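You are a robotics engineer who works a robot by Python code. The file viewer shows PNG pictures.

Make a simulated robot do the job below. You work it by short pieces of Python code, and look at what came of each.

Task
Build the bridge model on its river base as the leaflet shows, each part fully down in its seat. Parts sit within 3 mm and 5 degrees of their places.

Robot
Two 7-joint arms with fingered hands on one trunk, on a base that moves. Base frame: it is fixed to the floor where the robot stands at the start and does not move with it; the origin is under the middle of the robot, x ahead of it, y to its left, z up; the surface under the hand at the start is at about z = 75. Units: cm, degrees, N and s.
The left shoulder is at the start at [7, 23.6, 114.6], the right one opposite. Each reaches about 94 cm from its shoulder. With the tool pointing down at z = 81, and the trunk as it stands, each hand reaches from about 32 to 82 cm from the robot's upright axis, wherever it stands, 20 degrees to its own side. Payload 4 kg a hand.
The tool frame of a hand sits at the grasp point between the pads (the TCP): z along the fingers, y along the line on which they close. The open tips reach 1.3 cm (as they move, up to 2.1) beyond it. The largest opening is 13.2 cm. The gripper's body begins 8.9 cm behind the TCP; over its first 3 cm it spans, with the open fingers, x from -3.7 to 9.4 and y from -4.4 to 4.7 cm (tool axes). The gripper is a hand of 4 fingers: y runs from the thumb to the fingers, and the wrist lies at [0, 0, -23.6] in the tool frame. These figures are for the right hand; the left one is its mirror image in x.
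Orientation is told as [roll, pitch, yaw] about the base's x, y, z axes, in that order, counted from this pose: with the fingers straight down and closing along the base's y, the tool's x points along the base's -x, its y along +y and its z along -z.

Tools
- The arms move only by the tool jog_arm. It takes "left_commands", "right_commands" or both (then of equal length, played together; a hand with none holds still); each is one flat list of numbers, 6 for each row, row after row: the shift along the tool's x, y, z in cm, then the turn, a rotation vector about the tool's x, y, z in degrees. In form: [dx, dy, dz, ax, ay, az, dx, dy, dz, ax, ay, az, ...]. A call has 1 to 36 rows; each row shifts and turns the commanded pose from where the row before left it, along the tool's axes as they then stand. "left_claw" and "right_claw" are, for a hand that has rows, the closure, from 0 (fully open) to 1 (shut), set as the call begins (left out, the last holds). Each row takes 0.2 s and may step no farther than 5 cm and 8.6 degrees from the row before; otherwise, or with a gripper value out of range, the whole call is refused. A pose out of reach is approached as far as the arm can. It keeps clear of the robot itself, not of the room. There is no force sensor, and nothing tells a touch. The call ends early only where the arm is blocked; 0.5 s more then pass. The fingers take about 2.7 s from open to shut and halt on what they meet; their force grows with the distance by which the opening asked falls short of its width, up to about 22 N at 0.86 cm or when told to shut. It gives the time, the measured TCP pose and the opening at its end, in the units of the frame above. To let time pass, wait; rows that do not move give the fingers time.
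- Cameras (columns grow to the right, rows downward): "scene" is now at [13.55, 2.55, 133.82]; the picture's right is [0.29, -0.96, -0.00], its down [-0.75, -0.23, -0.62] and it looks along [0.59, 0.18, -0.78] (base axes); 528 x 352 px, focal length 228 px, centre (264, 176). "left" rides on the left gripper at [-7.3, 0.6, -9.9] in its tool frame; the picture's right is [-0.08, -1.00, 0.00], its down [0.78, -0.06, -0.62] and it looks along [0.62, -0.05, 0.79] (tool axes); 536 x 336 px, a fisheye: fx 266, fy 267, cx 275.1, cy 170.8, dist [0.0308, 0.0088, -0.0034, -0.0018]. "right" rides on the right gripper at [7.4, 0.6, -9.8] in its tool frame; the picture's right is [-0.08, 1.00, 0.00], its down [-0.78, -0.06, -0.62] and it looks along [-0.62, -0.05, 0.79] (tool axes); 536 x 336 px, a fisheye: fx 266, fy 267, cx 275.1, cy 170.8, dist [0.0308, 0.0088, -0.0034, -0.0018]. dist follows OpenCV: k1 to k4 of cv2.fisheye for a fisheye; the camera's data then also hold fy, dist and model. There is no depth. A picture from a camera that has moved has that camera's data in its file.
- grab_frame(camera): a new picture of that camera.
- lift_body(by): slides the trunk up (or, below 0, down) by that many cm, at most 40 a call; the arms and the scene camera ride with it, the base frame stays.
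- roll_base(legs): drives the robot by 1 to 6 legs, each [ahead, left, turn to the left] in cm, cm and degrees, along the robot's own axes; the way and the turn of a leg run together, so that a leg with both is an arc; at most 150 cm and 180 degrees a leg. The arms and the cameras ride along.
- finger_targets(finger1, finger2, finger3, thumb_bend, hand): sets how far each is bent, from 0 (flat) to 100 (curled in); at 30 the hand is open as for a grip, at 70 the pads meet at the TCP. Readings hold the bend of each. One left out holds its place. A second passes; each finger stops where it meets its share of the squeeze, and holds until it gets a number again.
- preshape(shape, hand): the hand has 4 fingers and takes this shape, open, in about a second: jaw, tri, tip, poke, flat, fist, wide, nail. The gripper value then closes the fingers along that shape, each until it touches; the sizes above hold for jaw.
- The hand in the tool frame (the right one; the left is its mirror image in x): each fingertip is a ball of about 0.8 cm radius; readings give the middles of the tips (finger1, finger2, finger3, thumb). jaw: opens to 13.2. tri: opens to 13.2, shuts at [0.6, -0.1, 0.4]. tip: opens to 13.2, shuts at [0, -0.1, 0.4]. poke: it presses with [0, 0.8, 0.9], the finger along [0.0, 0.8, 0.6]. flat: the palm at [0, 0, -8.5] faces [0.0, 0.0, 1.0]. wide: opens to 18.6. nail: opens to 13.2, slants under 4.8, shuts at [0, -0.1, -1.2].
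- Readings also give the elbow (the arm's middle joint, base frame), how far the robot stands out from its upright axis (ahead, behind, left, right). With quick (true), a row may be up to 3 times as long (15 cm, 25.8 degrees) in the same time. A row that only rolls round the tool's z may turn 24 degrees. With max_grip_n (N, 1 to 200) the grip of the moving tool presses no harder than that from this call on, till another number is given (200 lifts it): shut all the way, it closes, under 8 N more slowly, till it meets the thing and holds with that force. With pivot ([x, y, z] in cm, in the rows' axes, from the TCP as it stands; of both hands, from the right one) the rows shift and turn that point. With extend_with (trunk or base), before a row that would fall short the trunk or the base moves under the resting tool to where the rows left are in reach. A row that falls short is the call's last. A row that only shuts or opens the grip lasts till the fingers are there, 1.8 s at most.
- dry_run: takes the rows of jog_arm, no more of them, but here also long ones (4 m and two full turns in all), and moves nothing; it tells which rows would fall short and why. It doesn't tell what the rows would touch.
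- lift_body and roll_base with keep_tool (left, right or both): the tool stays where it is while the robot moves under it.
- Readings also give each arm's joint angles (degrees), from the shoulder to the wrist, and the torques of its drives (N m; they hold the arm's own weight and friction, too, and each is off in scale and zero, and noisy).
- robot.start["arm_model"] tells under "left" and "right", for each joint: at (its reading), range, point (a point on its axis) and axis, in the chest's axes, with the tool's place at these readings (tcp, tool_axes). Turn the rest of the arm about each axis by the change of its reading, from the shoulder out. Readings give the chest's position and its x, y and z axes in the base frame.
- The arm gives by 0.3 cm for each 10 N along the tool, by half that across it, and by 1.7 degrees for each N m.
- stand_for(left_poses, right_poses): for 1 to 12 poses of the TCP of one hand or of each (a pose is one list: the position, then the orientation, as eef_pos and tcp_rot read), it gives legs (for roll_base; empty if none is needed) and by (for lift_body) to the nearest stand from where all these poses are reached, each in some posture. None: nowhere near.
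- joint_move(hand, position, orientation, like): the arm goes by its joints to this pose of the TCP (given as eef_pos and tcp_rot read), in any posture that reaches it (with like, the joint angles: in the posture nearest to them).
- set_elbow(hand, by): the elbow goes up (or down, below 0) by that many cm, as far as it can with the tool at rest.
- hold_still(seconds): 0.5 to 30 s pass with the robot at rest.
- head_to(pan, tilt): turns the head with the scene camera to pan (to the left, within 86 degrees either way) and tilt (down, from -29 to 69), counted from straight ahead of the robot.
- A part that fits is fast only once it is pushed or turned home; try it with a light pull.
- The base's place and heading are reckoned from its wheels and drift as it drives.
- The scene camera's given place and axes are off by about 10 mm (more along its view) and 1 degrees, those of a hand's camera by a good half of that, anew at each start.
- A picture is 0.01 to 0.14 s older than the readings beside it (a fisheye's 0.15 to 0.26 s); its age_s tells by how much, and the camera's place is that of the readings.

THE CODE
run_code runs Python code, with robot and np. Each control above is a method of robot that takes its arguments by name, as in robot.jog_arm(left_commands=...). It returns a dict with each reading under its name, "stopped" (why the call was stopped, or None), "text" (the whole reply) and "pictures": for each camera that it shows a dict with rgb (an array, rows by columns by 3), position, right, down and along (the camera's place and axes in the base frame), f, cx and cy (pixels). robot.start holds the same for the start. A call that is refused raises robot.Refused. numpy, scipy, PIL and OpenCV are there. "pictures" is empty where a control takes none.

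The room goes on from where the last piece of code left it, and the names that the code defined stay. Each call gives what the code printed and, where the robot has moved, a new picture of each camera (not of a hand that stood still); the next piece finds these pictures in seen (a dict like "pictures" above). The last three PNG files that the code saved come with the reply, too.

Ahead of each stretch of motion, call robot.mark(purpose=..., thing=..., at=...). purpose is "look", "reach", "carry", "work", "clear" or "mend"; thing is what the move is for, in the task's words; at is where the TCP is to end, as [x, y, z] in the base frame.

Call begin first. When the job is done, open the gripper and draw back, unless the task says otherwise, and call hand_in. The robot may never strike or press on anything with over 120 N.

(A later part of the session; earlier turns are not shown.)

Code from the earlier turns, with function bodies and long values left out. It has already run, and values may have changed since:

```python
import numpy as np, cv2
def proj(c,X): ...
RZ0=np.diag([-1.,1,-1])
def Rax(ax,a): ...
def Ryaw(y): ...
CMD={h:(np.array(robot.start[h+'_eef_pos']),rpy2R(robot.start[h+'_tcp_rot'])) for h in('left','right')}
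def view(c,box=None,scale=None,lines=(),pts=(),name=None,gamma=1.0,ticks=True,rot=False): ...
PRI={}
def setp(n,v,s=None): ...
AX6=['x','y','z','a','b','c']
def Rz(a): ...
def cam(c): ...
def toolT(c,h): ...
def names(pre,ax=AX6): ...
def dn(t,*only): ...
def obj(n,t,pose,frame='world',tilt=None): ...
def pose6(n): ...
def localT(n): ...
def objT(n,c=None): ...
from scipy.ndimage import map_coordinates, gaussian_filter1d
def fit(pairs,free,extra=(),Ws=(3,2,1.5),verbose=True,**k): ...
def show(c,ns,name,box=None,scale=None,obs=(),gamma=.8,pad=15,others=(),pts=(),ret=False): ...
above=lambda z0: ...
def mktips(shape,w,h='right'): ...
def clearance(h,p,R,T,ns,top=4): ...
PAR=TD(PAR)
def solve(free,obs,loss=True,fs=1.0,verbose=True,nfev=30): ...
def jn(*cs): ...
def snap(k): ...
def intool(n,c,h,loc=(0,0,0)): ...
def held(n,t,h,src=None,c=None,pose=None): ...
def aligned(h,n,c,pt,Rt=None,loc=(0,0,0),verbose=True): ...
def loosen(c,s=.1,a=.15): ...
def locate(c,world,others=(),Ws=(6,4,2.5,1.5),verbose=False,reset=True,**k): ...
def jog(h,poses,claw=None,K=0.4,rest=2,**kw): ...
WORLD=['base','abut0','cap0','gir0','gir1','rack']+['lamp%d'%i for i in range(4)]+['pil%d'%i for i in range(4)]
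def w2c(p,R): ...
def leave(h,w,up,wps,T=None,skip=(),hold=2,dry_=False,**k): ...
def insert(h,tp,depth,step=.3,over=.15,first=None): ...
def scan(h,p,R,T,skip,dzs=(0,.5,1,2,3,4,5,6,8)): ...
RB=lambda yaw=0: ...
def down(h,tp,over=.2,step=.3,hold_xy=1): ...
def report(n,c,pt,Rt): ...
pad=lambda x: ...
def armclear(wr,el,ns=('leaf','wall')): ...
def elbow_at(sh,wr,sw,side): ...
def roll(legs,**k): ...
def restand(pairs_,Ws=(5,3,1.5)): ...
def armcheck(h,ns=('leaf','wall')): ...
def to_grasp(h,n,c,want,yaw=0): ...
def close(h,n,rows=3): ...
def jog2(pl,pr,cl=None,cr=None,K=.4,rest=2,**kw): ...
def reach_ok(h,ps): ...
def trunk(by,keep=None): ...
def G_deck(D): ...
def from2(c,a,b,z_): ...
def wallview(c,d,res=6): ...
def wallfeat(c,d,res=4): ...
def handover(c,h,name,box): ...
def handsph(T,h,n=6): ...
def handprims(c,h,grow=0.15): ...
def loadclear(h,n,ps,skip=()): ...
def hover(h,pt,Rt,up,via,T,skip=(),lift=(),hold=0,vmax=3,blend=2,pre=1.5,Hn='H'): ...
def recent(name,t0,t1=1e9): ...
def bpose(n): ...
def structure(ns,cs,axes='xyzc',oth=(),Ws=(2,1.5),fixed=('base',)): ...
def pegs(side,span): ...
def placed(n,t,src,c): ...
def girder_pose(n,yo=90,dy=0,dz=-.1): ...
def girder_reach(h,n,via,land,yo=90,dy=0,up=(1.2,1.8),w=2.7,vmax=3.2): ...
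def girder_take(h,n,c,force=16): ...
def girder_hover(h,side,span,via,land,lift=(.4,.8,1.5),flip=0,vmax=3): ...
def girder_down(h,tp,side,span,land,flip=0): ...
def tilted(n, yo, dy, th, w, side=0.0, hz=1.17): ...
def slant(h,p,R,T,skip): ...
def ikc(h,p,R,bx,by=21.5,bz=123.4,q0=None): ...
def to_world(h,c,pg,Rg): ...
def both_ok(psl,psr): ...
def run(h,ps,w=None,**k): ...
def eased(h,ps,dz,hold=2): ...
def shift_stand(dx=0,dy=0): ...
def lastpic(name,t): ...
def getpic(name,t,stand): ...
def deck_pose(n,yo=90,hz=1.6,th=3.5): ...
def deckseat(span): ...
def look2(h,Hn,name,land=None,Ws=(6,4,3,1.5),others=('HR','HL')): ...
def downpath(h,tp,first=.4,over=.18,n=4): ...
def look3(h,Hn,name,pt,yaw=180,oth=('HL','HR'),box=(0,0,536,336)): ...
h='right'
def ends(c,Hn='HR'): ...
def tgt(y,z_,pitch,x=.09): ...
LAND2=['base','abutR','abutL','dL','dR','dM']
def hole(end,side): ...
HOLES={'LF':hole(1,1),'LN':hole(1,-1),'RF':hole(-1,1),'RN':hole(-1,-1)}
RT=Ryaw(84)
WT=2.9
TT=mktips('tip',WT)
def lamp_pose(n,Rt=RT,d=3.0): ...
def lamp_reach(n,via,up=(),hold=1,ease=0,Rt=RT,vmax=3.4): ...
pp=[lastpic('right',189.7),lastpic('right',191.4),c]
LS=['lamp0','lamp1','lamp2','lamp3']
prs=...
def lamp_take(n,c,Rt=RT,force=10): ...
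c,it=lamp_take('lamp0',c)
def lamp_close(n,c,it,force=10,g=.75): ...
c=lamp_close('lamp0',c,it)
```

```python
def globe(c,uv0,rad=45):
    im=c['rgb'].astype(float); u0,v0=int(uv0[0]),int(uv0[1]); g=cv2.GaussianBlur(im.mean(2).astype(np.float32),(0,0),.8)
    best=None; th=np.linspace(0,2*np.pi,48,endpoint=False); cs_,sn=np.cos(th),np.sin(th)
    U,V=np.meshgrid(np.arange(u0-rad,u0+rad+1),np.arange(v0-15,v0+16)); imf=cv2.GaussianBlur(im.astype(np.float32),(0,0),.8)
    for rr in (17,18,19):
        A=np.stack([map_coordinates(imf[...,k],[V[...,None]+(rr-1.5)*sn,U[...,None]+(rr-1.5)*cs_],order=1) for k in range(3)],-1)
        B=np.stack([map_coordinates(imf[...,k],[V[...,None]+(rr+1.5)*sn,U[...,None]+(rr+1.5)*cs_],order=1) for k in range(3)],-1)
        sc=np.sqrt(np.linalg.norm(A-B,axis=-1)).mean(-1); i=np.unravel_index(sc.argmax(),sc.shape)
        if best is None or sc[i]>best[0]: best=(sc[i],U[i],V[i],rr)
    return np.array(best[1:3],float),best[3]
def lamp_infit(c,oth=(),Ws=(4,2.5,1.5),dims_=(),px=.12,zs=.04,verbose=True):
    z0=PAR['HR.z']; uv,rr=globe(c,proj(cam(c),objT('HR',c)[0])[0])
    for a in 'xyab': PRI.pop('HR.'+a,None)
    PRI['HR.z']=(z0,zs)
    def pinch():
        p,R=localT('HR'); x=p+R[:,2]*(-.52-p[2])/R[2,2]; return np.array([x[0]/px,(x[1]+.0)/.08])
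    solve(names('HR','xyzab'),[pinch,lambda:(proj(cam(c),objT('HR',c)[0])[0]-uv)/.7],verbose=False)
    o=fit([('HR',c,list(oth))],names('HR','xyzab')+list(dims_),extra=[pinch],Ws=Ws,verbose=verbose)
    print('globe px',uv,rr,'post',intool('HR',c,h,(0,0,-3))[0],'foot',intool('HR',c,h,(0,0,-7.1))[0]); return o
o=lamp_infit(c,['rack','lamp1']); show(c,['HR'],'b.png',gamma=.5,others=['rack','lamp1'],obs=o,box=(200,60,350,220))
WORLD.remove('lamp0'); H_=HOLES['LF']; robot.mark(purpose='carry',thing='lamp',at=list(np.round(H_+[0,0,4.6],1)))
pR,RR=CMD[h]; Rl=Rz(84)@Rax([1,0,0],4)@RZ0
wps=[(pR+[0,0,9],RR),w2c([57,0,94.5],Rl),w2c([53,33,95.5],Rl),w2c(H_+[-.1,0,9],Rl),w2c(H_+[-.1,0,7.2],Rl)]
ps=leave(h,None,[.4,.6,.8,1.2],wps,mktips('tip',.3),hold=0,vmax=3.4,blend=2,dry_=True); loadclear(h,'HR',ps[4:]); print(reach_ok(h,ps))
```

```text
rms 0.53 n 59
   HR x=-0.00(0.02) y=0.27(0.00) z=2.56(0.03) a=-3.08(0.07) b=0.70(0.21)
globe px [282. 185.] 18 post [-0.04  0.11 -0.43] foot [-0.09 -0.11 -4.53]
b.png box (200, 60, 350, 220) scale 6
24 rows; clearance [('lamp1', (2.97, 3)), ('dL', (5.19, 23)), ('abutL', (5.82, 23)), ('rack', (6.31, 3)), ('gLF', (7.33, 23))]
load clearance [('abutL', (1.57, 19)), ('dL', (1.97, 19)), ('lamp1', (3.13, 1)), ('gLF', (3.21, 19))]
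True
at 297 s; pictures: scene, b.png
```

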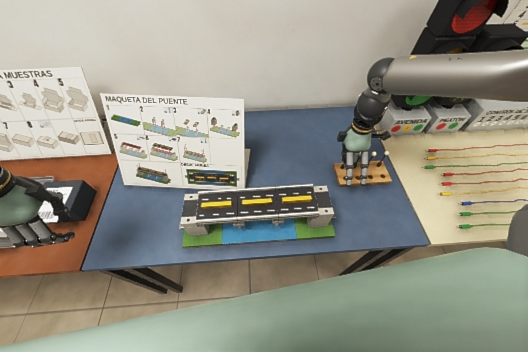

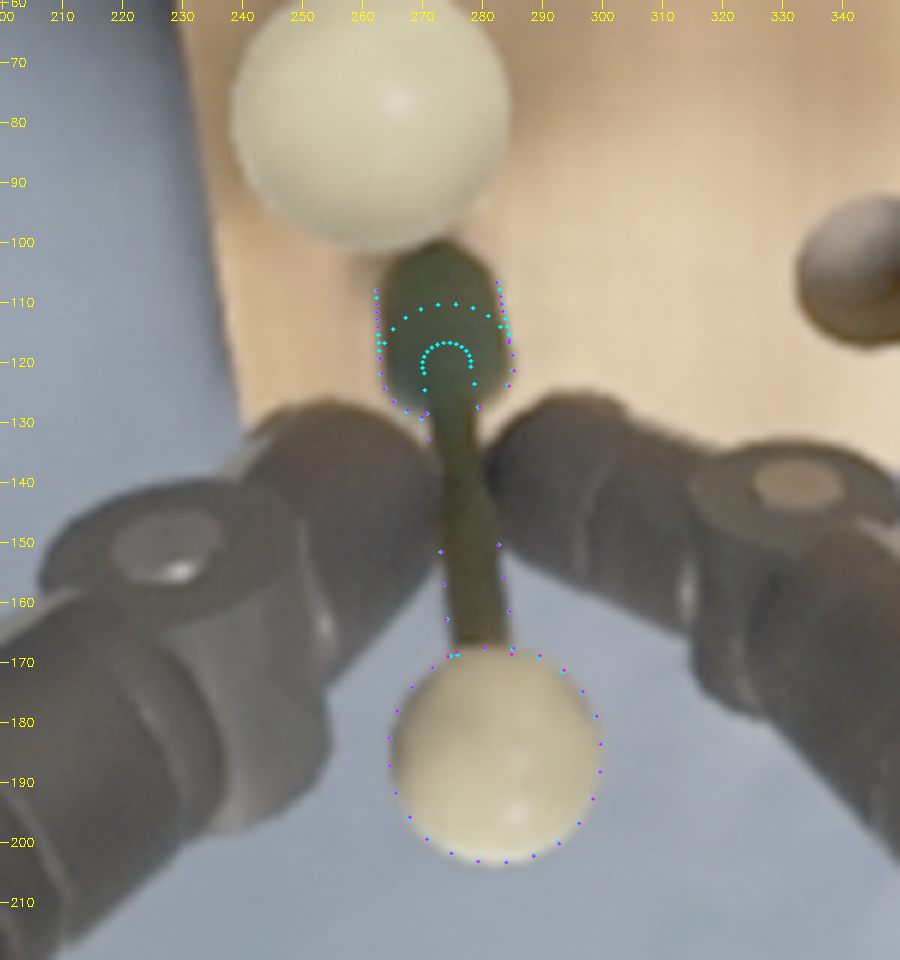

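```python
r=run(h,ps); print(r['right_fingertips'],r['right_joint angles'])
c=snap(h); o=lamp_infit(c,WORLD,zs=.06); ob=locate(c,LAND2,WORLD+['HR'],sel=above(75.3))
show(c,['HR']+LAND2,'a.png',gamma=.55,others=WORLD,obs=o+ob,box=(170,0,400,230)); view(c,(240,60,310,140),name='b.png',gamma=.5)
```

```text
right t=302.0 pos [51.42 40.6  92.98] rot [ 3.9  0.1 83.9] err [-0.04  0.06  0.01] [-0.1 -0.1 -0. ] w 0.04 
[[2.26, 8.23, 0.16], [0.02, 0.77, 0.63], [-2.33, 8.3, 0.13], [-0.06, -0.87, 0.37]] [106.9, -11.7, -110.7, 78.5, -68.8, 24.6, 7.5]
rms 0.84 n 70
   HR x=-0.05(0.03) y=0.37(0.00) z=2.66(0.03) a=-5.27(0.06) b=-0.97(0.14)
globe px [285. 186.] 18 post [-0.    0.09 -0.33] foot [ 0.07 -0.28 -4.41]
locate right [ 0.23 -0.15 -0.05  0.28  0.    0.29] rms 1.03 [5, 130, 90]
a.png box (170, 0, 400, 230) scale 4
b.png box (240, 60, 310, 140) scale 13
at 302 s; pictures: scene, right, a.png, b.png
```

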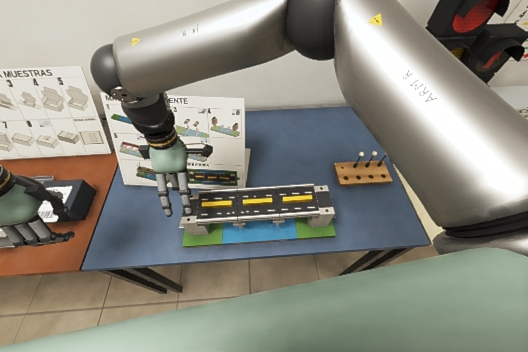

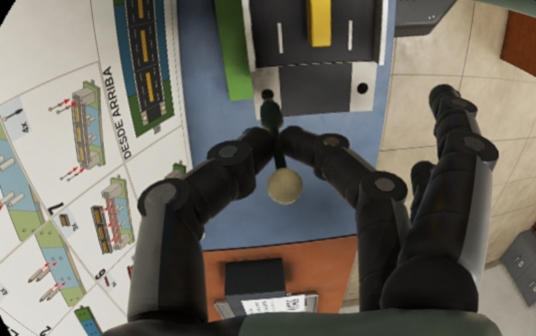

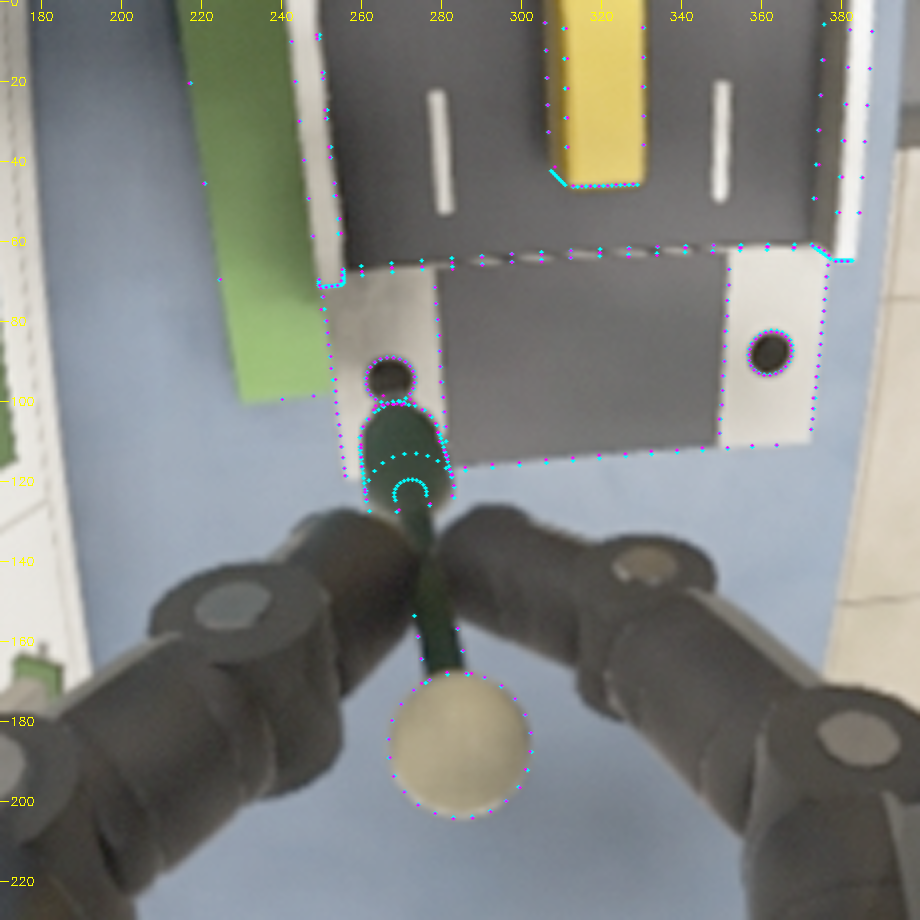

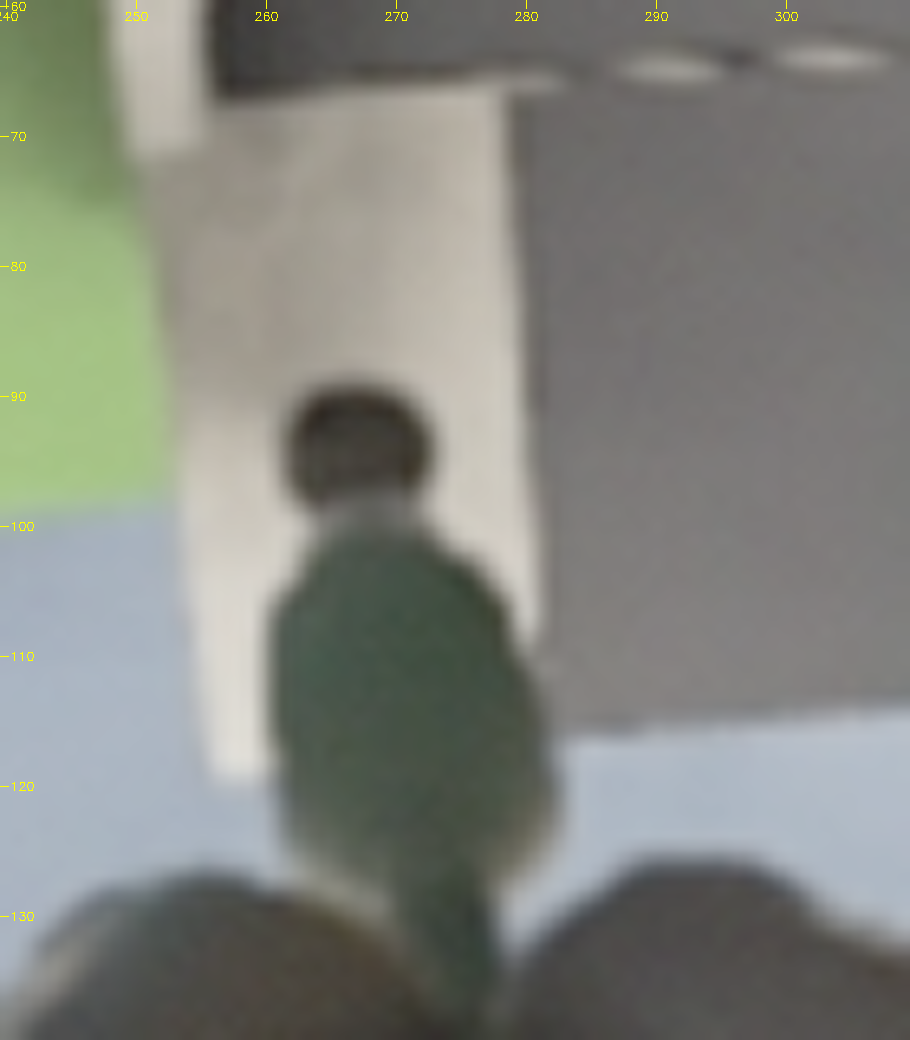

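```python
c302=c
pp=[lastpic('right',189.7),lastpic('right',191.4),lastpic('right',294.1),lastpic('right',295.3)]
setp('D_lamp.b',7.05,.3); setp('D_lamp.c',7.06,2)
prs=[(n,x,LS,dict(sel=above(76.5))) for x in pp for n in LS]+[('rack',x,LS,dict(sel=above(76.6))) for x in pp]+[('gir1',x,[],dict(sel=above(75.2))) for x in pp[:2]]
ob=fit(prs,[k for n in LS[:3] for k in names(n,'xyzab')]+dn('lamp','R','r','a','r2','b')+names('rack','z')+jn(*pp),Ws=(2.5,2,1.5))
show(pp[1],['lamp2'],'a.png',obs=ob,gamma=.5); show(pp[3],['lamp0','lamp1'],'b.png',obs=ob,gamma=.5)
```

```text
rms 0.65 n 730
   lamp0 x=59.29(0.02) y=-10.08(0.05) z=83.83(0.07) a=-0.05(0.24) b=-0.14(0.12)
   lamp1 x=58.81(0.02) y=-14.45(0.03) z=83.88(0.07) a=-0.06(0.13) b=-0.11(0.11)
   lamp2 x=58.39(0.06) y=-18.87(0.03) z=83.81(0.04) a=-0.02(0.17) b=0.20(0.33)
   D_lamp R=0.71(0.00) r=0.23(0.00) a=5.52(0.05) r2=0.63(0.00) b=7.08(0.07)
   rack z=76.71(0.02)
a.png box (377, 39, 536, 190) scale 6
b.png box (222, 9, 304, 214) scale 4
at 302 s; pictures: a.png, b.png
```

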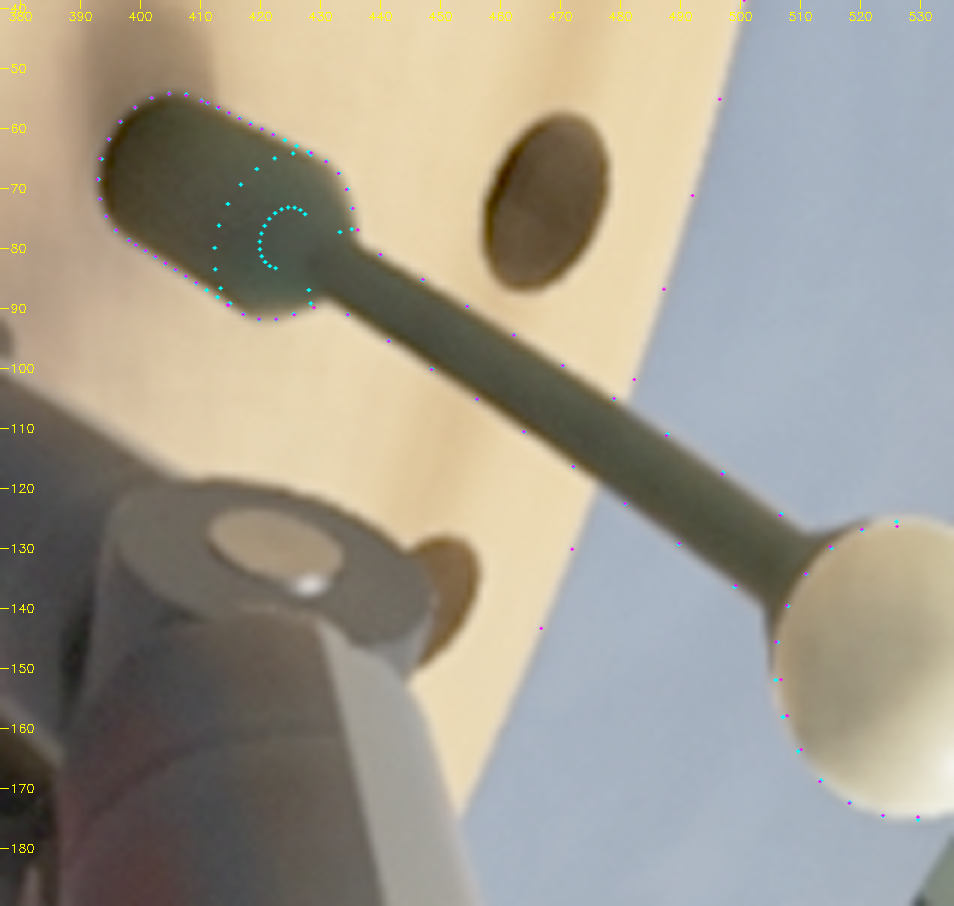

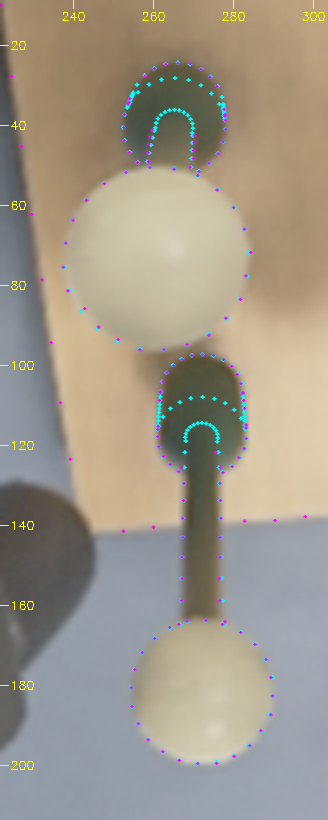

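```python
setp('D_lamp.b',7.1,.02); setp('D_lamp.c',8.2,1); setp('D_lamp.r3',.36,.05); PAR['HR.z']=2.57
c=c302; o=lamp_infit(c,[],zs=.05,dims_=['D_lamp.c','D_lamp.r3'],Ws=(3,2,1.5),px=.08)
show(c,['HR'],'a.png',gamma=.5,obs=o,box=(240,70,320,210))
s=snap('scene'); ob=locate(s,LAND2,WORLD+['HR'],sel=above(75.3)); show(s,['HR'],'b.png',box=(150,175,220,235))
print(intool('HR',c,h,(0,0,-PAR['D_lamp.c']))); aligned(h,'HR',c,HOLES['LF'],None,loc=(0,0,-PAR['D_lamp.c']))
```

```text
rms 0.83 n 72
   HR x=-0.03(0.03) y=0.37(0.00) z=2.63(0.03) a=-5.34(0.06) b=0.02(0.16)
   D_lamp c=8.27(0.07) r3=0.37(0.02)
globe px [285. 186.] 18 post [-0.03  0.09 -0.35] foot [-0.03 -0.29 -4.44]
a.png box (240, 70, 320, 210) scale 7
locate scene [ 0.14 -0.04  0.05  0.07  0.13 -0.05] rms 1.20 [51, 89, 80, 115, 103, 91]
b.png box (150, 175, 220, 235) scale 10
(array([-0.03, -0.4 , -5.6 ]), array([-5.3,  0. , -0. ]))
part off target by [ 0.   -0.05  1.51] turn needed [-0.1  1.5  0. ]
at 302 s; pictures: a.png, b.png
```

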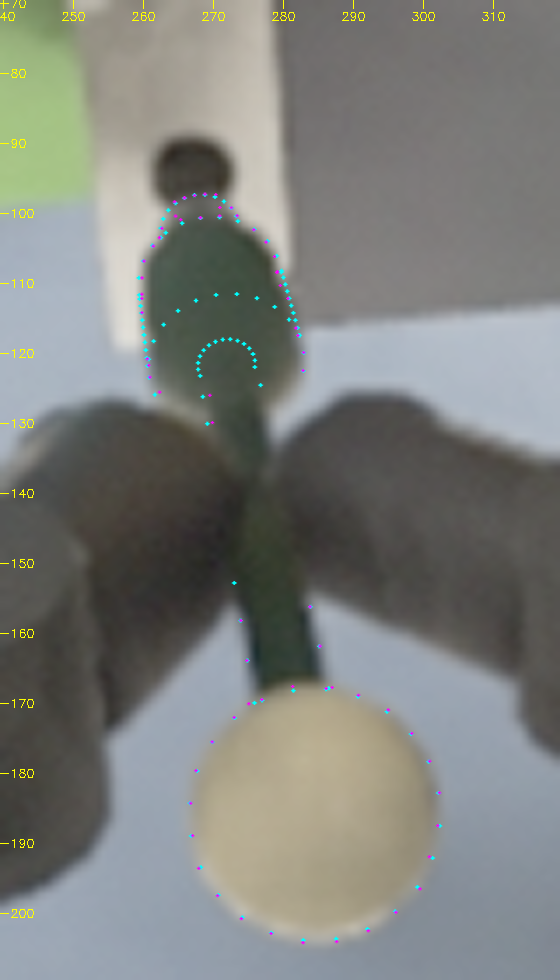

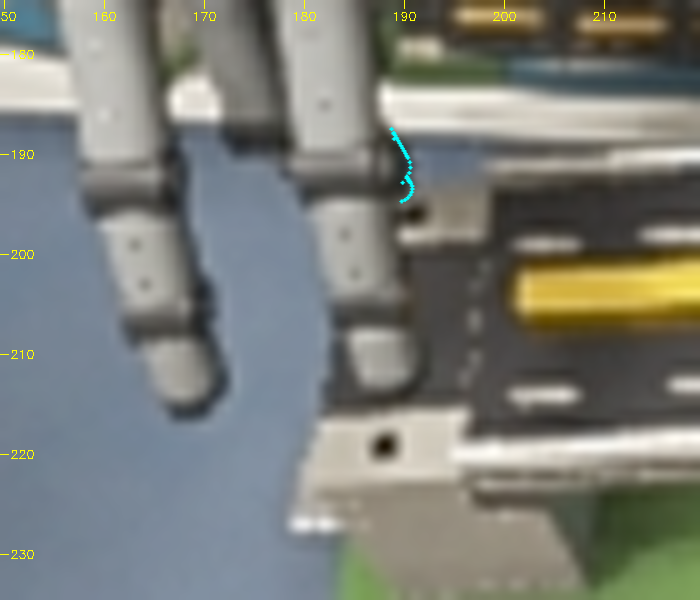

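```python
setp('D_lamp.c',8.28); setp('D_lamp.r3',.38); TIPL=(0,0,-8.28)
def lamp_look(H_,zs=.04,name='a.png',show_=True):
    c=snap(h); ob=locate(c,LAND2,WORLD+['HR'],sel=above(75.3)); o=lamp_infit(c,WORLD,zs=zs,Ws=(3,2,1.5),px=.08)
    tp=aligned(h,'HR',c,H_,None,loc=TIPL)
    u,v=proj(cam(c),H_)[0]
    if show_: show(c,['HR']+LAND2,name,gamma=.5,others=WORLD,obs=o+ob,box=(u-45,v-40,u+45,v+115))
    return c,tp
tp=aligned(h,'HR',c,HOLES['LF'],None,loc=TIPL)
robot.mark(purpose='work',thing='lamp',at=list(np.round(tp[0]-[0,0,1.2],1)))
r=jog(h,[(tp[0]+[0,0,z_],tp[1]) for z_ in (1.1,.6,.33)],K=0); print(r['right_fingertips'])
c,tp=lamp_look(HOLES['LF'])
```

```text
part off target by [ 0.01 -0.05  1.5 ] turn needed [-0.1  1.5  0. ]
right t=303.8 pos [51.59 40.5  91.75] rot [ 5.5  0.6 83.9] err [ 0.   -0.11 -0.05] [-0.3  0.1 -0. ] w 0.04 
[[2.26, 8.23, 0.16], [0.02, 0.77, 0.63], [-2.33, 8.3, 0.13], [-0.06, -0.87, 0.37]]
locate right [ 0.14 -0.08 -0.05  0.42 -0.1   0.22] rms 1.07 [5, 121, 104]
rms 0.89 n 70
   HR x=-0.04(0.02) y=0.37(0.00) z=2.64(0.03) a=-5.30(0.06) b=-0.09(0.12)
globe px [284. 186.] 18 post [-0.04  0.09 -0.34] foot [-0.03 -0.29 -4.43]
part off target by [-0.04 -0.03  0.34] turn needed [ 0.  -0.1  0. ]
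a.png box (222, 61, 312, 216) scale 6
at 304 s; pictures: scene, right, a.png
```

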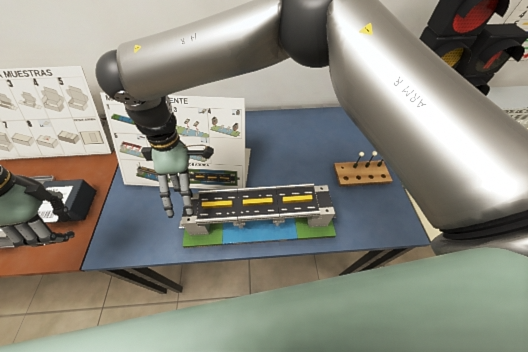

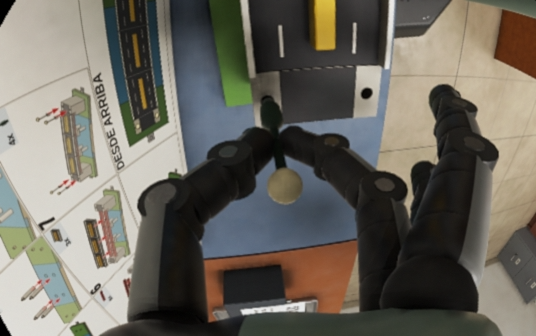

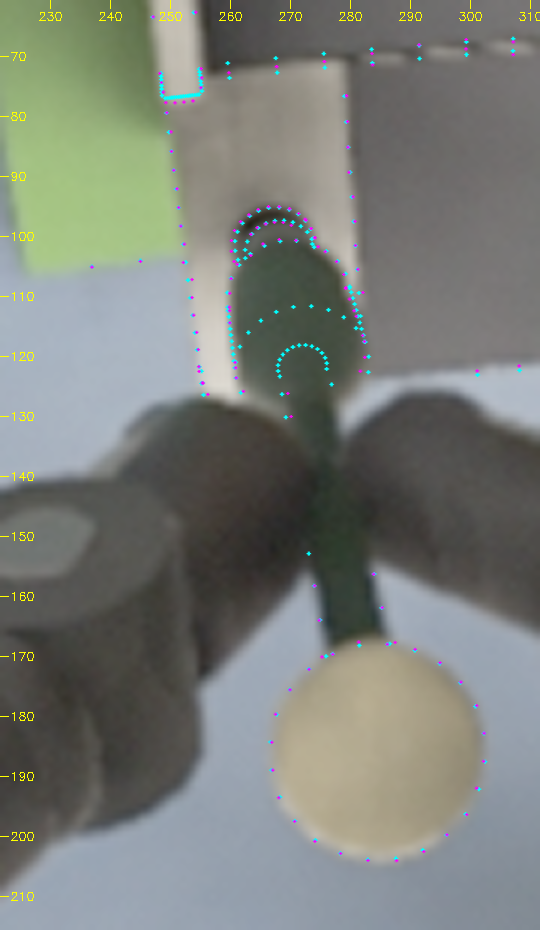

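```python
def lamp_in(H_,tp,over=.12):
    r=insert(h,tp,1.18,step=.28,over=over); print(r['right_joint torques'],r['right_fingertips'])
    c=snap(h); ob=locate(c,LAND2,WORLD+['HR'],sel=above(75.3)); z0=PAR['HR.z']; o=lamp_infit(c,WORLD,zs=.5,Ws=(3,2,1.5),px=.08)
    q,Q=objT('HR',c); print('slip %.2f'%(PAR['HR.z']-z0),'foot off (base axes)',np.round(RB().T@(q+Q@[0,0,-7.1]-H_),2),'lean %.1f'%np.degrees(np.arccos(Q[2,2])))
    u,v=proj(cam(c),H_)[0]; show(c,['HR']+LAND2,'a.png',gamma=.5,others=WORLD,obs=o+ob,box=(u-45,v-40,u+45,v+115)); return c
c=lamp_in(HOLES['LF'],tp)
```

```text
right t=306.1 pos [51.63 40.64 90.  ] rot [ 5.5  0.2 83.9] err [ 0.02 -0.   -0.16] [ 0.   0.2 -0. ] w 0.04 
[21.43, 2.21, 6.82, -1.1, -0.55, 0.23, 0.25] [[2.3, 8.07, 0.28], [0.01, 0.78, 0.48], [-2.32, 8.0, 0.21], [-0.06, -0.87, 0.37]]
locate right [ 0.13 -0.18  0.    0.35  0.15  0.27] rms 1.18 [5, 97, 117]
rms 0.88 n 50
   HR x=-0.04(0.03) y=0.37(0.00) z=2.68(0.04) a=-5.46(0.08) b=0.05(0.36)
globe px [285. 187.] 18 post [-0.05  0.09 -0.3 ] foot [-0.05 -0.3  -4.38]
slip 0.04 foot off (base axes) [-0.05 -0.06 -0.07] lean 0.2
a.png box (223, 71, 313, 226) scale 6
at 306 s; pictures: scene, right, a.png
```

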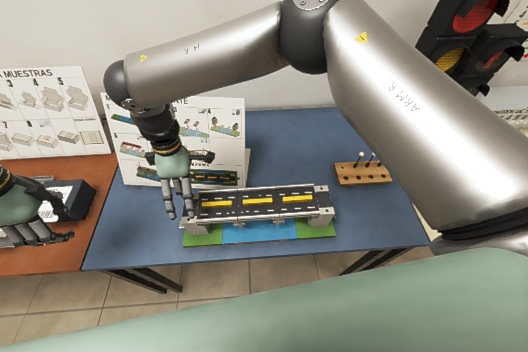

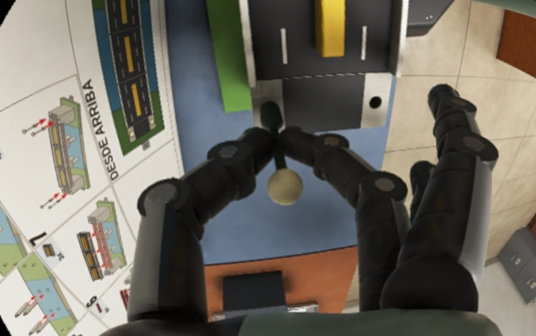

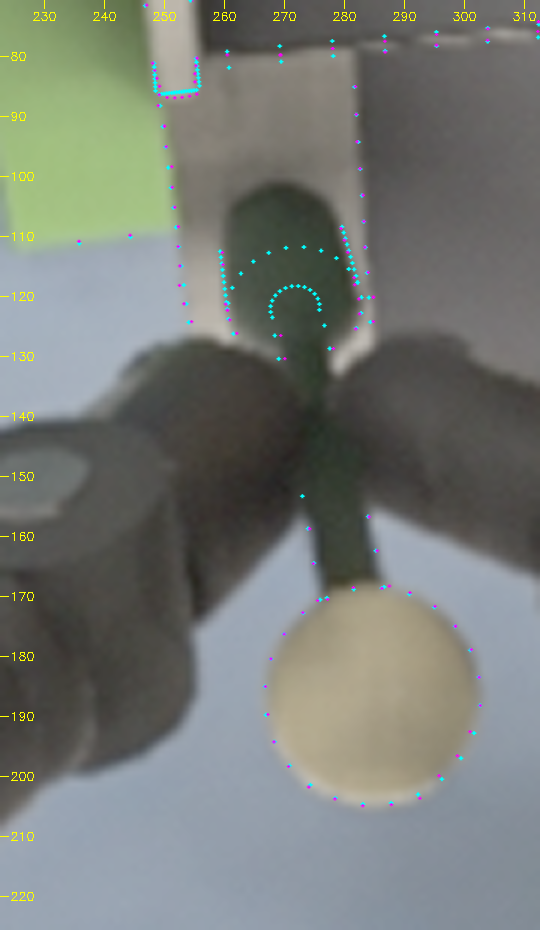

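```python
def lamp_placed(n,H_): obj(n,'lamp',[*(H_+[0,0,7.1]),0,0,0]); WORLD.append(n)
lamp_placed('lLF',HOLES['LF'])
def lamp_reach(n,via,up=(),hold=1,ease=0,Rt=RT,vmax=3.4):
    pg,Rg=lamp_pose(n,Rt); robot.mark(purpose='reach',thing='lamp',at=list(np.round(pg,1)))
    wps=list(via)+[w2c(pg+[0,0,8],Rg),w2c(pg+[0,0,1.0],Rg)]
    ps=leave(h,WT,list(up),wps,TT,hold=hold,vmax=vmax,blend=2,dry_=True)
    assert reach_ok(h,ps+[w2c(pg,Rg)])
    r=run(h,ps,WT)
    c=snap(h); L=[x for x in WORLD if x in LS]
    ob=locate(c,['rack']+L,WORLD,sel=above(76.65)); print(intool(n,c,h,(0,0,-3)),r['right_fingertips'])
    show(c,['rack']+L,'a.png',obs=ob,gamma=.6,others=WORLD,box=(130,0,420,290)); return c
p,R=toolT(c,h); print([clearance(h,p+[0,0,z_],R,TT,['lLF'])[0][1] for z_ in (0,1,2,2.5,3,3.5,4,5)])
RT5=Rz(84)@Rax([1,0,0],2)@RZ0
c=lamp_reach('lamp1',[w2c(p+[.5,-3,6.2],RT5),w2c([57,-4,93],RT)],up=(.8,1.6,2.2),hold=3)
s=snap('scene'); ob=locate(s,LAND2,WORLD,sel=above(75.3)); show(s,['lLF'],'b.png',box=(165,160,235,235))
```

```text
[1.12, 1.12, 0.89, 0.71, 0.64, 0.69, 0.84, 1.3]
27 rows; clearance [('lamp1', (0.91, 25)), ('lLF', (1.1, 5)), ('lamp2', (3.46, 25)), ('rack', (4.29, 26)), ('lamp3', (6.49, 26))]
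right t=313.8 pos [ 58.81 -14.47  82.23] rot [ 0.   0.1 84. ] err [ 0.05  0.06 -0.07] [-0.1  0.   0.1] w 2.84 
locate right [ 0.08 -0.29  0.02  0.11  0.12  0.32] rms 1.05 [30, 72, 65]
(array([ 0.23,  0.01, -1.43]), array([ -0.1,  -0.3, -84.5])) [[2.27, 10.28, -1.28], [-0.02, 2.27, 0.45], [-2.29, 10.26, -1.18], [-0.04, -2.4, 0.32]]
a.png box (130, 0, 420, 290) scale 3
locate scene [ 0.07 -0.02  0.06  0.07  0.05 -0.13] rms 1.13 [51, 92, 94, 109, 100, 93]
b.png box (165, 160, 235, 235) scale 10
at 314 s; pictures: scene, right, a.png, b.png
```

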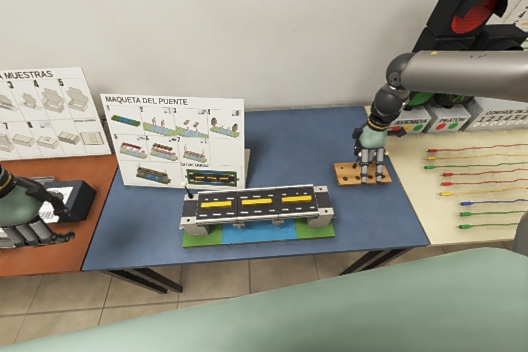

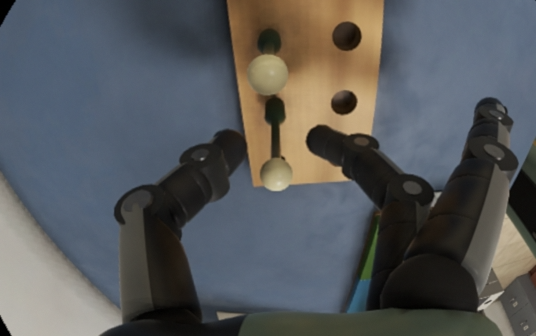

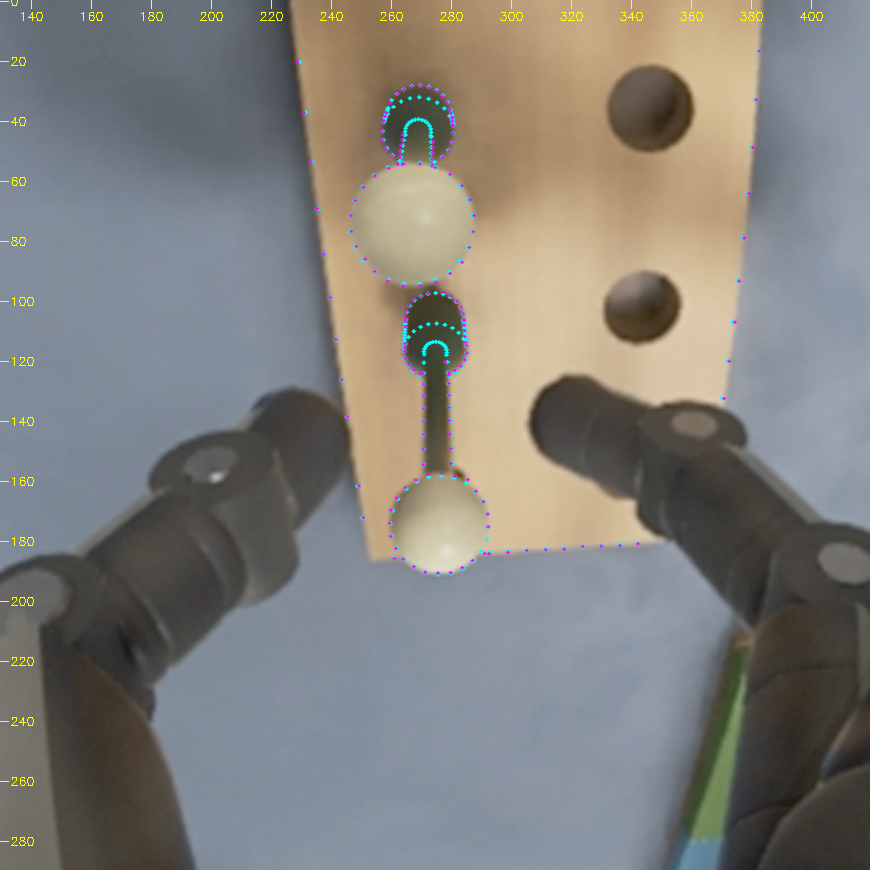

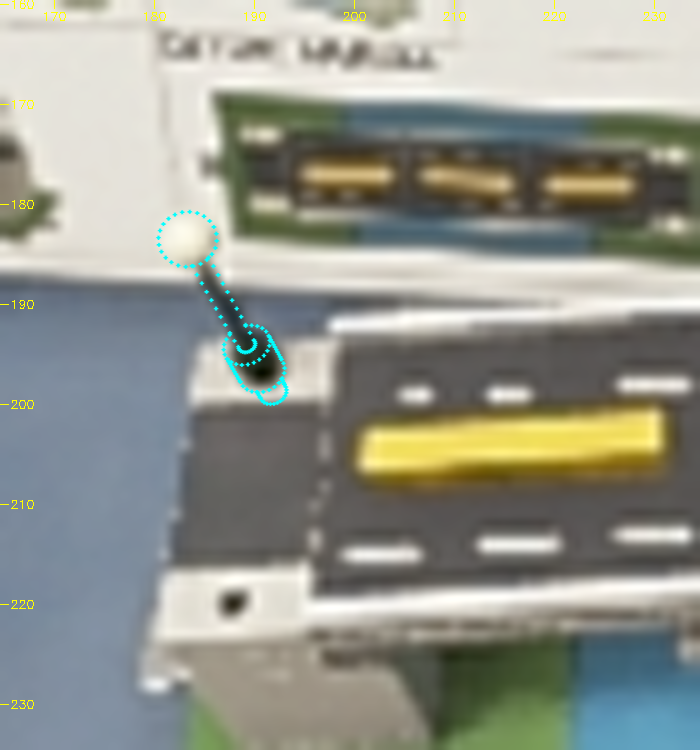

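```python
TC=[[2.3,8.1,.2],[0,.78,.55],[-2.3,8.1,.2],[0,-.87,.37]]
def at_hole(H_,yaw,lean=5.3):
    R=Rz(yaw)@Rax([1,0,0],lean)@RZ0; return H_+[0,0,4.15]-R@np.array([0,0.05,.35]),R
for yaw in (44,54,64,84,104,114,124):
    p,R=at_hole(HOLES['LN'],yaw); print(yaw,scan(h,p,R,TT,[])[:2],scan(h,p,R,TC,[])[:2],ikc('right',p,R,4.9,27.35)[:2])
def lamp_take(n,c,Rt=RT,g=.35):
    pg,Rg=lamp_pose(n,Rt); tp=to_world(h,c,pg,Rg); d=tp[0]-CMD[h][0]; ex=tp[1][:,0]; tp=(tp[0]-(1-g)*ex*(d@ex),tp[1]); print('move',np.round(tp[0]-CMD[h][0],2))
    r=jog(h,[(tp[0]+[0,0,z_],tp[1]) for z_ in (.6,.2,0)],K=0)
    c=snap(h); L=[x for x in WORLD if x in LS]; ob=locate(c,['rack']+L,WORLD,sel=above(76.65)); it=intool(n,c,h,(0,0,-3)); print('post in tool',it)
    return c,it
def lamp_close(n,c,it,force=10,g=.75):
    p,R=CMD[h]; Rl=R@RZ0; dx=it[0][0]*g if abs(it[0][0])>.08 else 0; d=Rl@np.array([dx,0,0])
    held('HR','lamp',h,n,c); PAR['HR.x']-=dx; PAR['HR.c']=0; PAR['HR.a']=0; PAR['HR.b']=0
    r=jog(h,[(p+d,R)]*5,1.0,K=0,rest=0,max_grip_n=force); print(r['right_fingertips'])
    c=snap(h); L=[x for x in WORLD if x in LS and x!=n]; ob=locate(c,['rack']+L,[w_ for w_ in WORLD if w_!=n]+['HR'],sel=above(76.65))
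    PAR['HR.z']=intool(n,c,h)[0][2]+.04; o=lamp_infit(c,['rack']+L)
    show(c,['HR'],'a.png',gamma=.5,others=['rack']+L,obs=o,box=(200,60,350,220)); WORLD.remove(n); return c
c,it=lamp_take('lamp1',c)
if abs(it[0][0])<.35: c=lamp_close('lamp1',c,it)
```

```text
44 [('dL', 2.34), ('lLF', 2.58)] [('lLF', 2.64), ('dL', 2.71)] ('err 0.00 margin 14', array([  99.,   -8., -104.,   92.,  -70.,   12.,   56.]))
54 [('lLF', 1.68), ('dL', 2.5)] [('lLF', 1.82), ('dL', 2.8)] ('err 0.00 margin 14', array([ 100.,   -9., -105.,   91.,  -69.,   14.,   46.]))
64 [('lLF', 0.79), ('dL', 2.73)] [('lLF', 1.07), ('dL', 2.89)] ('err 0.00 margin 13', array([ 102.,  -10., -106.,   90.,  -68.,   16.,   37.]))
84 [('lLF', -0.29), ('abutL', 2.97)] [('lLF', 0.27), ('dL', 2.84)] ('err 0.00 margin 11', array([ 104.,  -12., -109.,   88.,  -66.,   20.,   17.]))
104 [('lLF', 0.74), ('dL', 2.79)] [('lLF', 1.03), ('dL', 2.7)] ('err 0.00 margin 8', array([ 108.,  -15., -113.,   88.,  -63.,   24.,   -1.]))
114 [('lLF', 1.62), ('dL', 2.64)] [('lLF', 1.77), ('dL', 2.64)] ('err 0.00 margin 7', array([ 109.,  -16., -115.,   87.,  -62.,   25.,  -10.]))
124 [('dL', 2.52), ('lLF', 2.52)] [('lLF', 2.58), ('dL', 2.59)] ('err 0.00 margin 6', array([ 111.,  -17., -116.,   87.,  -60.,   27.,  -18.]))
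move [-0.11  0.09 -1.01]
right t=314.9 pos [ 58.67 -14.5   81.24] rot [-0.3  0.2 83.6] err [ 0.   -0.09 -0.02] [-0.2 -0.1  0.1] w 2.84 
locate right [ 0.12 -0.17  0.11  0.18  0.02  0.39] rms 1.05 [28, 71, 59]
post in tool (array([ 0.03, -0.13, -0.46]), array([  0. ,   0.2, -84. ]))
right t=317.5 pos [ 58.68 -14.51  81.24] rot [-0.3  0.2 83.6] err [ 0.01 -0.1  -0.02] [-0.2 -0.1  0.1] w 0.0 
[[2.31, 8.47, 0.02], [-0.04, 0.92, 0.44], [-2.29, 8.58, -0.08], [0.01, -0.93, 0.37]]
locate right [ 0.11 -0.14  0.    0.18  0.22 -0.05] rms 0.73 [21, 58]
rms 0.52 n 33
   HR x=-0.14(0.02) y=0.42(0.00) z=2.69(0.03) a=-7.52(0.17) b=-3.81(0.23)
globe px [286. 185.] 18 post [ 0.06  0.03 -0.28] foot [ 0.33 -0.51 -4.34]
a.png box (200, 60, 350, 220) scale 6
at 318 s; pictures: scene, right, a.png
```

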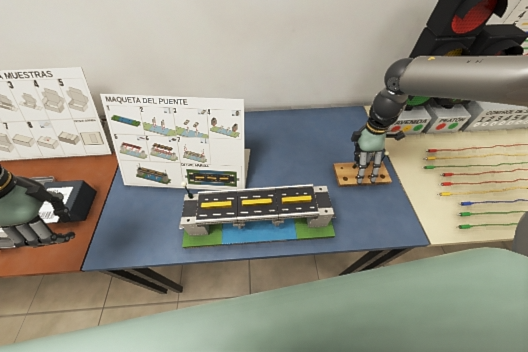

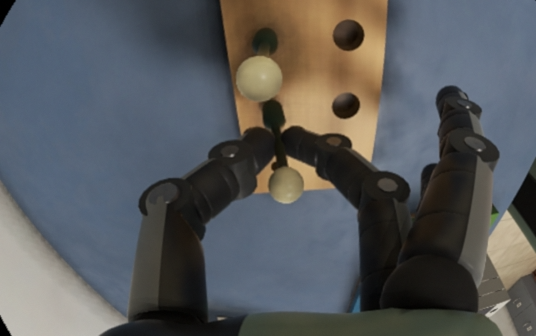

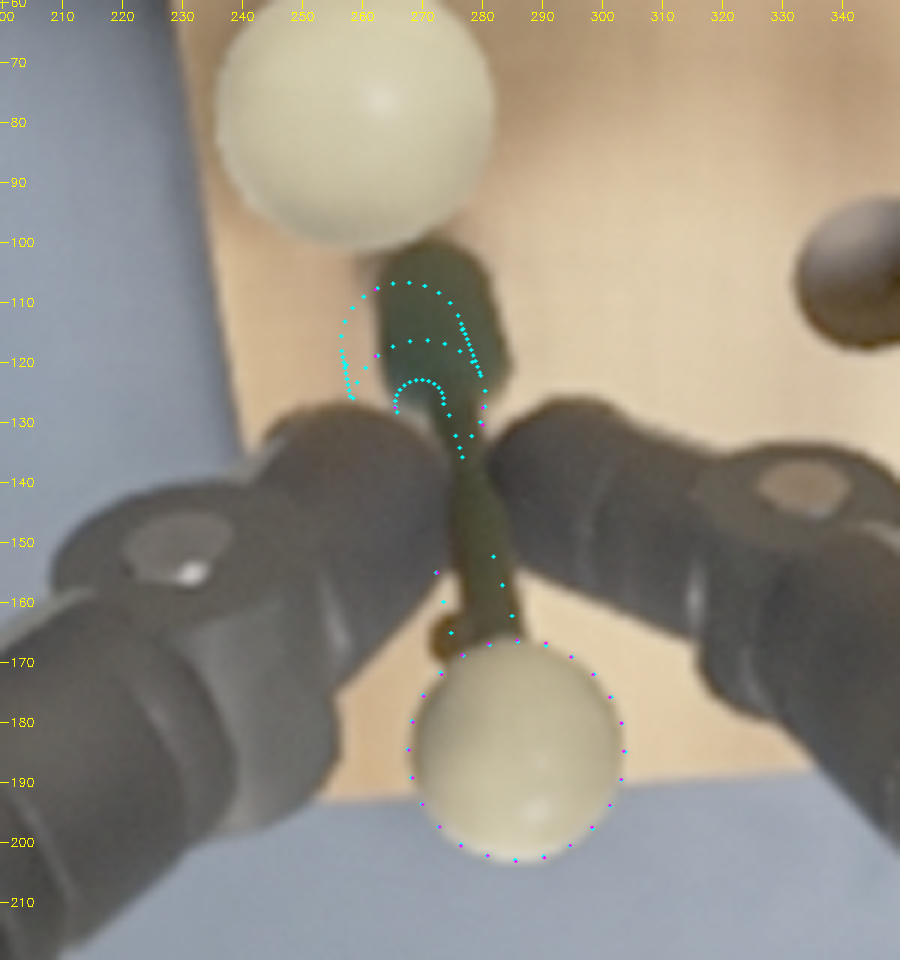

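```python
def lamp_infit(c,oth=(),Ws=(3,2,1.5),px=.1,zs=.04,verbose=True):
    z0=PAR['HR.z']; uv,rr=globe(c,proj(cam(c),objT('HR',c)[0])[0]); res=[]
    def pinch():
        p,R=localT('HR'); x=p+R[:,2]*(-.5-p[2])/R[2,2]; return np.array([x[0]/px,(x[1]-.1)/.1])
    for a0 in(-3,-4.5,-6,-7.5):
      for b0 in(-1.5,0,1.5):
        for a in 'xyab': PRI.pop('HR.'+a,None)
        setp('HR.z',z0,zs); PAR['HR.a']=a0; PAR['HR.b']=b0
        solve(names('HR','xy'),[lambda:(proj(cam(c),objT('HR',c)[0])[0]-uv)/.7],verbose=False)
        o=fit([('HR',c,list(oth))],names('HR','xyzab'),extra=[pinch],Ws=Ws,verbose=False); e=o[0]()
        res.append((np.exp(-e**2/4).sum()-.5*(pinch()**2).sum(),pose6('HR').copy(),o,len(e)))
    sc,v,o,n=max(res,key=lambda x:x[0])
    for a,x in zip(AX6,v): PAR['HR.'+a]=x
    print('lamp',np.round(v,2),'score %.0f of %d'%(sc,n),'post',intool('HR',c,h,(0,0,-3))[0],'foot',intool('HR',c,h,(0,0,-7.1))[0]); return o
PAR['HR.z']=2.62; o=lamp_infit(c,['rack','lamp2','lamp3'])
def lamp_carry(key,yaw,via,up=6.7):
    H_=HOLES[key]; robot.mark(purpose='carry',thing='lamp',at=list(np.round(H_+[0,0,4.4],1)))
    pR,RR=CMD[h]; Rl=Rz(yaw)@Rax([1,0,0],5.3)@RZ0; off=-(Rl@RZ0)@np.array([-.03,-.4,-5.6]); pt=H_+off+[0,0,up-5.6]
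    wps=[(pR+[0,0,9],RR)]+[w2c(p,Rz(y_)@Rax([1,0,0],5.3)@RZ0) for p,y_ in via]+[w2c(pt+[0,0,2],Rl),w2c(pt,Rl)]
    ps=leave(h,None,[.4,.6,.8,1.2],wps,TC,hold=0,vmax=3.4,blend=2,dry_=True); loadclear(h,'HR',ps[4:]); assert reach_ok(h,ps); return ps
ps=lamp_carry('LN',56,[([55,-2,94.5],78),([45.5,32,95.5],59)])
```

```text
lamp [-0.1   0.42  2.64 -4.64  0.15  0.  ] score 53 of 64 post [-0.11  0.18 -0.35] foot [-0.12 -0.16 -4.44]
26 rows; clearance [('lLF', (2.52, 25)), ('lamp2', (2.96, 3)), ('dL', (4.78, 25)), ('abutL', (5.36, 25)), ('rack', (6.2, 3))]
load clearance [('abutL', (1.1, 21)), ('dL', (1.72, 21)), ('dM', (2.41, 14)), ('dR', (2.59, 11))]
at 318 s; pictures: scene
```

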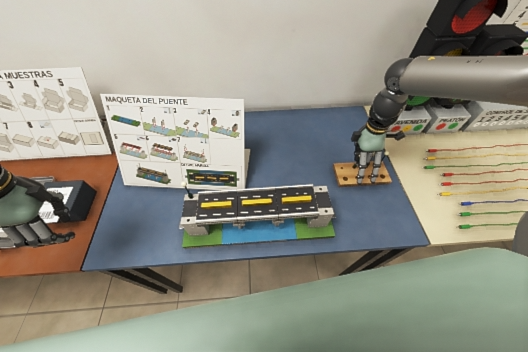

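```python
r=run(h,ps); print(r['right_fingertips']); c,tp=lamp_look(HOLES['LN'])
```

```text
right t=323.9 pos [44.46 41.11 92.52] rot [ 5.6  0.1 56.2] err [-0.26 -0.09  0.04] [0.1 0.3 0.3] w 0.0 
[[2.31, 8.47, 0.02], [-0.04, 0.92, 0.44], [-2.3, 8.4, 0.11], [0.01, -0.93, 0.37]]
locate right [ 0.15 -0.05  0.02  0.19 -0.01 -0.02] rms 1.14 [5, 104, 166, 15]
lamp [-0.11  0.44  2.67 -5.16 -0.39  0.  ] score 61 of 72 post [-0.09  0.17 -0.32] foot [-0.07 -0.2  -4.4 ]
part off target by [-0.15 -0.06  1.16] turn needed [-0.7 -0.1  0. ]
a.png box (221, 57, 311, 212) scale 6
at 324 s; pictures: scene, right, a.png
```

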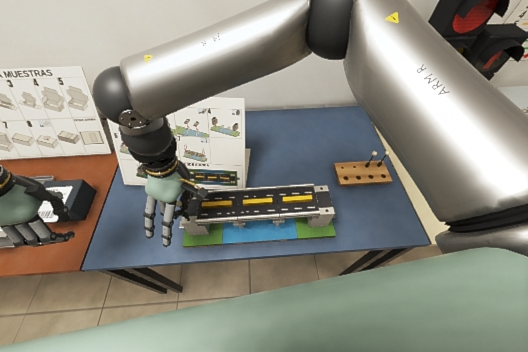

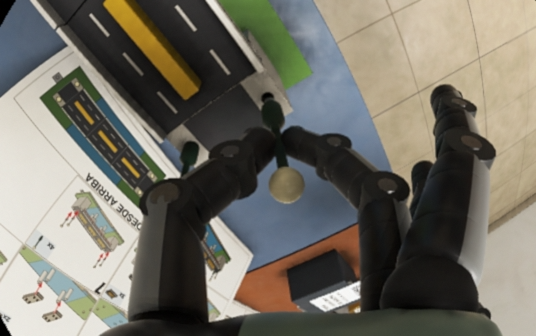

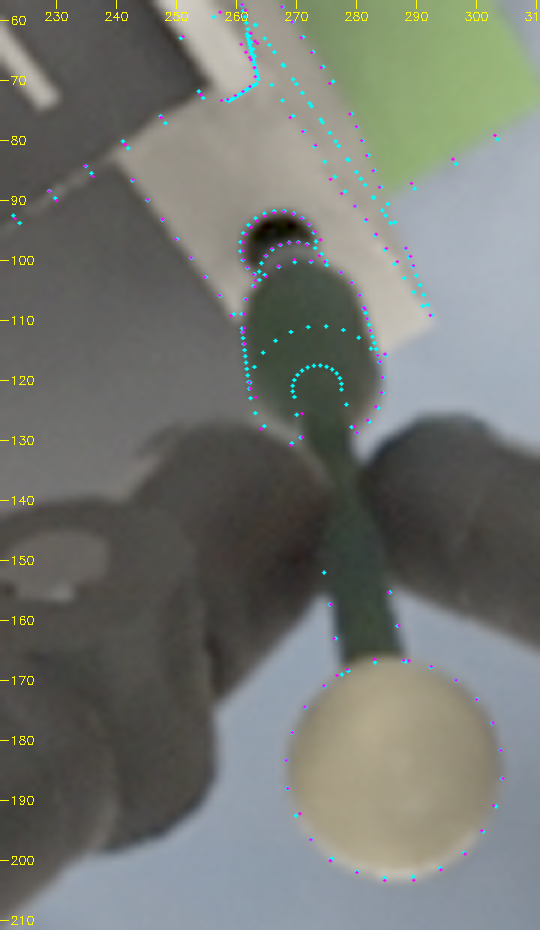

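```python
def lamp_seat(key,tp,first=(.8,.33)):
    H_=HOLES[key]; robot.mark(purpose='work',thing='lamp',at=list(np.round(tp[0]-[0,0,1.2],1)))
    r=jog(h,[(tp[0]+[0,0,z_],tp[1]) for z_ in first],K=0)
    c,tp=lamp_look(H_,name='b.png'); q,Q=objT('HR',c); off=np.linalg.norm((q+Q@TIPL-H_)[:2])
    if off<.13: c=lamp_in(H_,tp)
    return c,tp
c,tp=lamp_seat('LN',tp)
```

```text
right t=324.9 pos [44.76 41.3  91.63] rot [ 5.   0.3 56.3] err [ 0.01  0.02 -0.04] [ 0.2 -0.1  0.3] w 0.0 
locate right [ 0.   -0.23  0.18  0.16  0.04  0.03] rms 1.18 [5, 101, 164, 15]
lamp [-0.13  0.44  2.68 -5.18 -0.44  0.  ] score 58 of 72 post [-0.1   0.17 -0.31] foot [-0.07 -0.2  -4.39]
part off target by [-0.01 -0.13  0.39] turn needed [-0.1  0.2  0. ]
b.png box (225, 61, 315, 216) scale 6
at 325 s; pictures: scene, right, b.png
```

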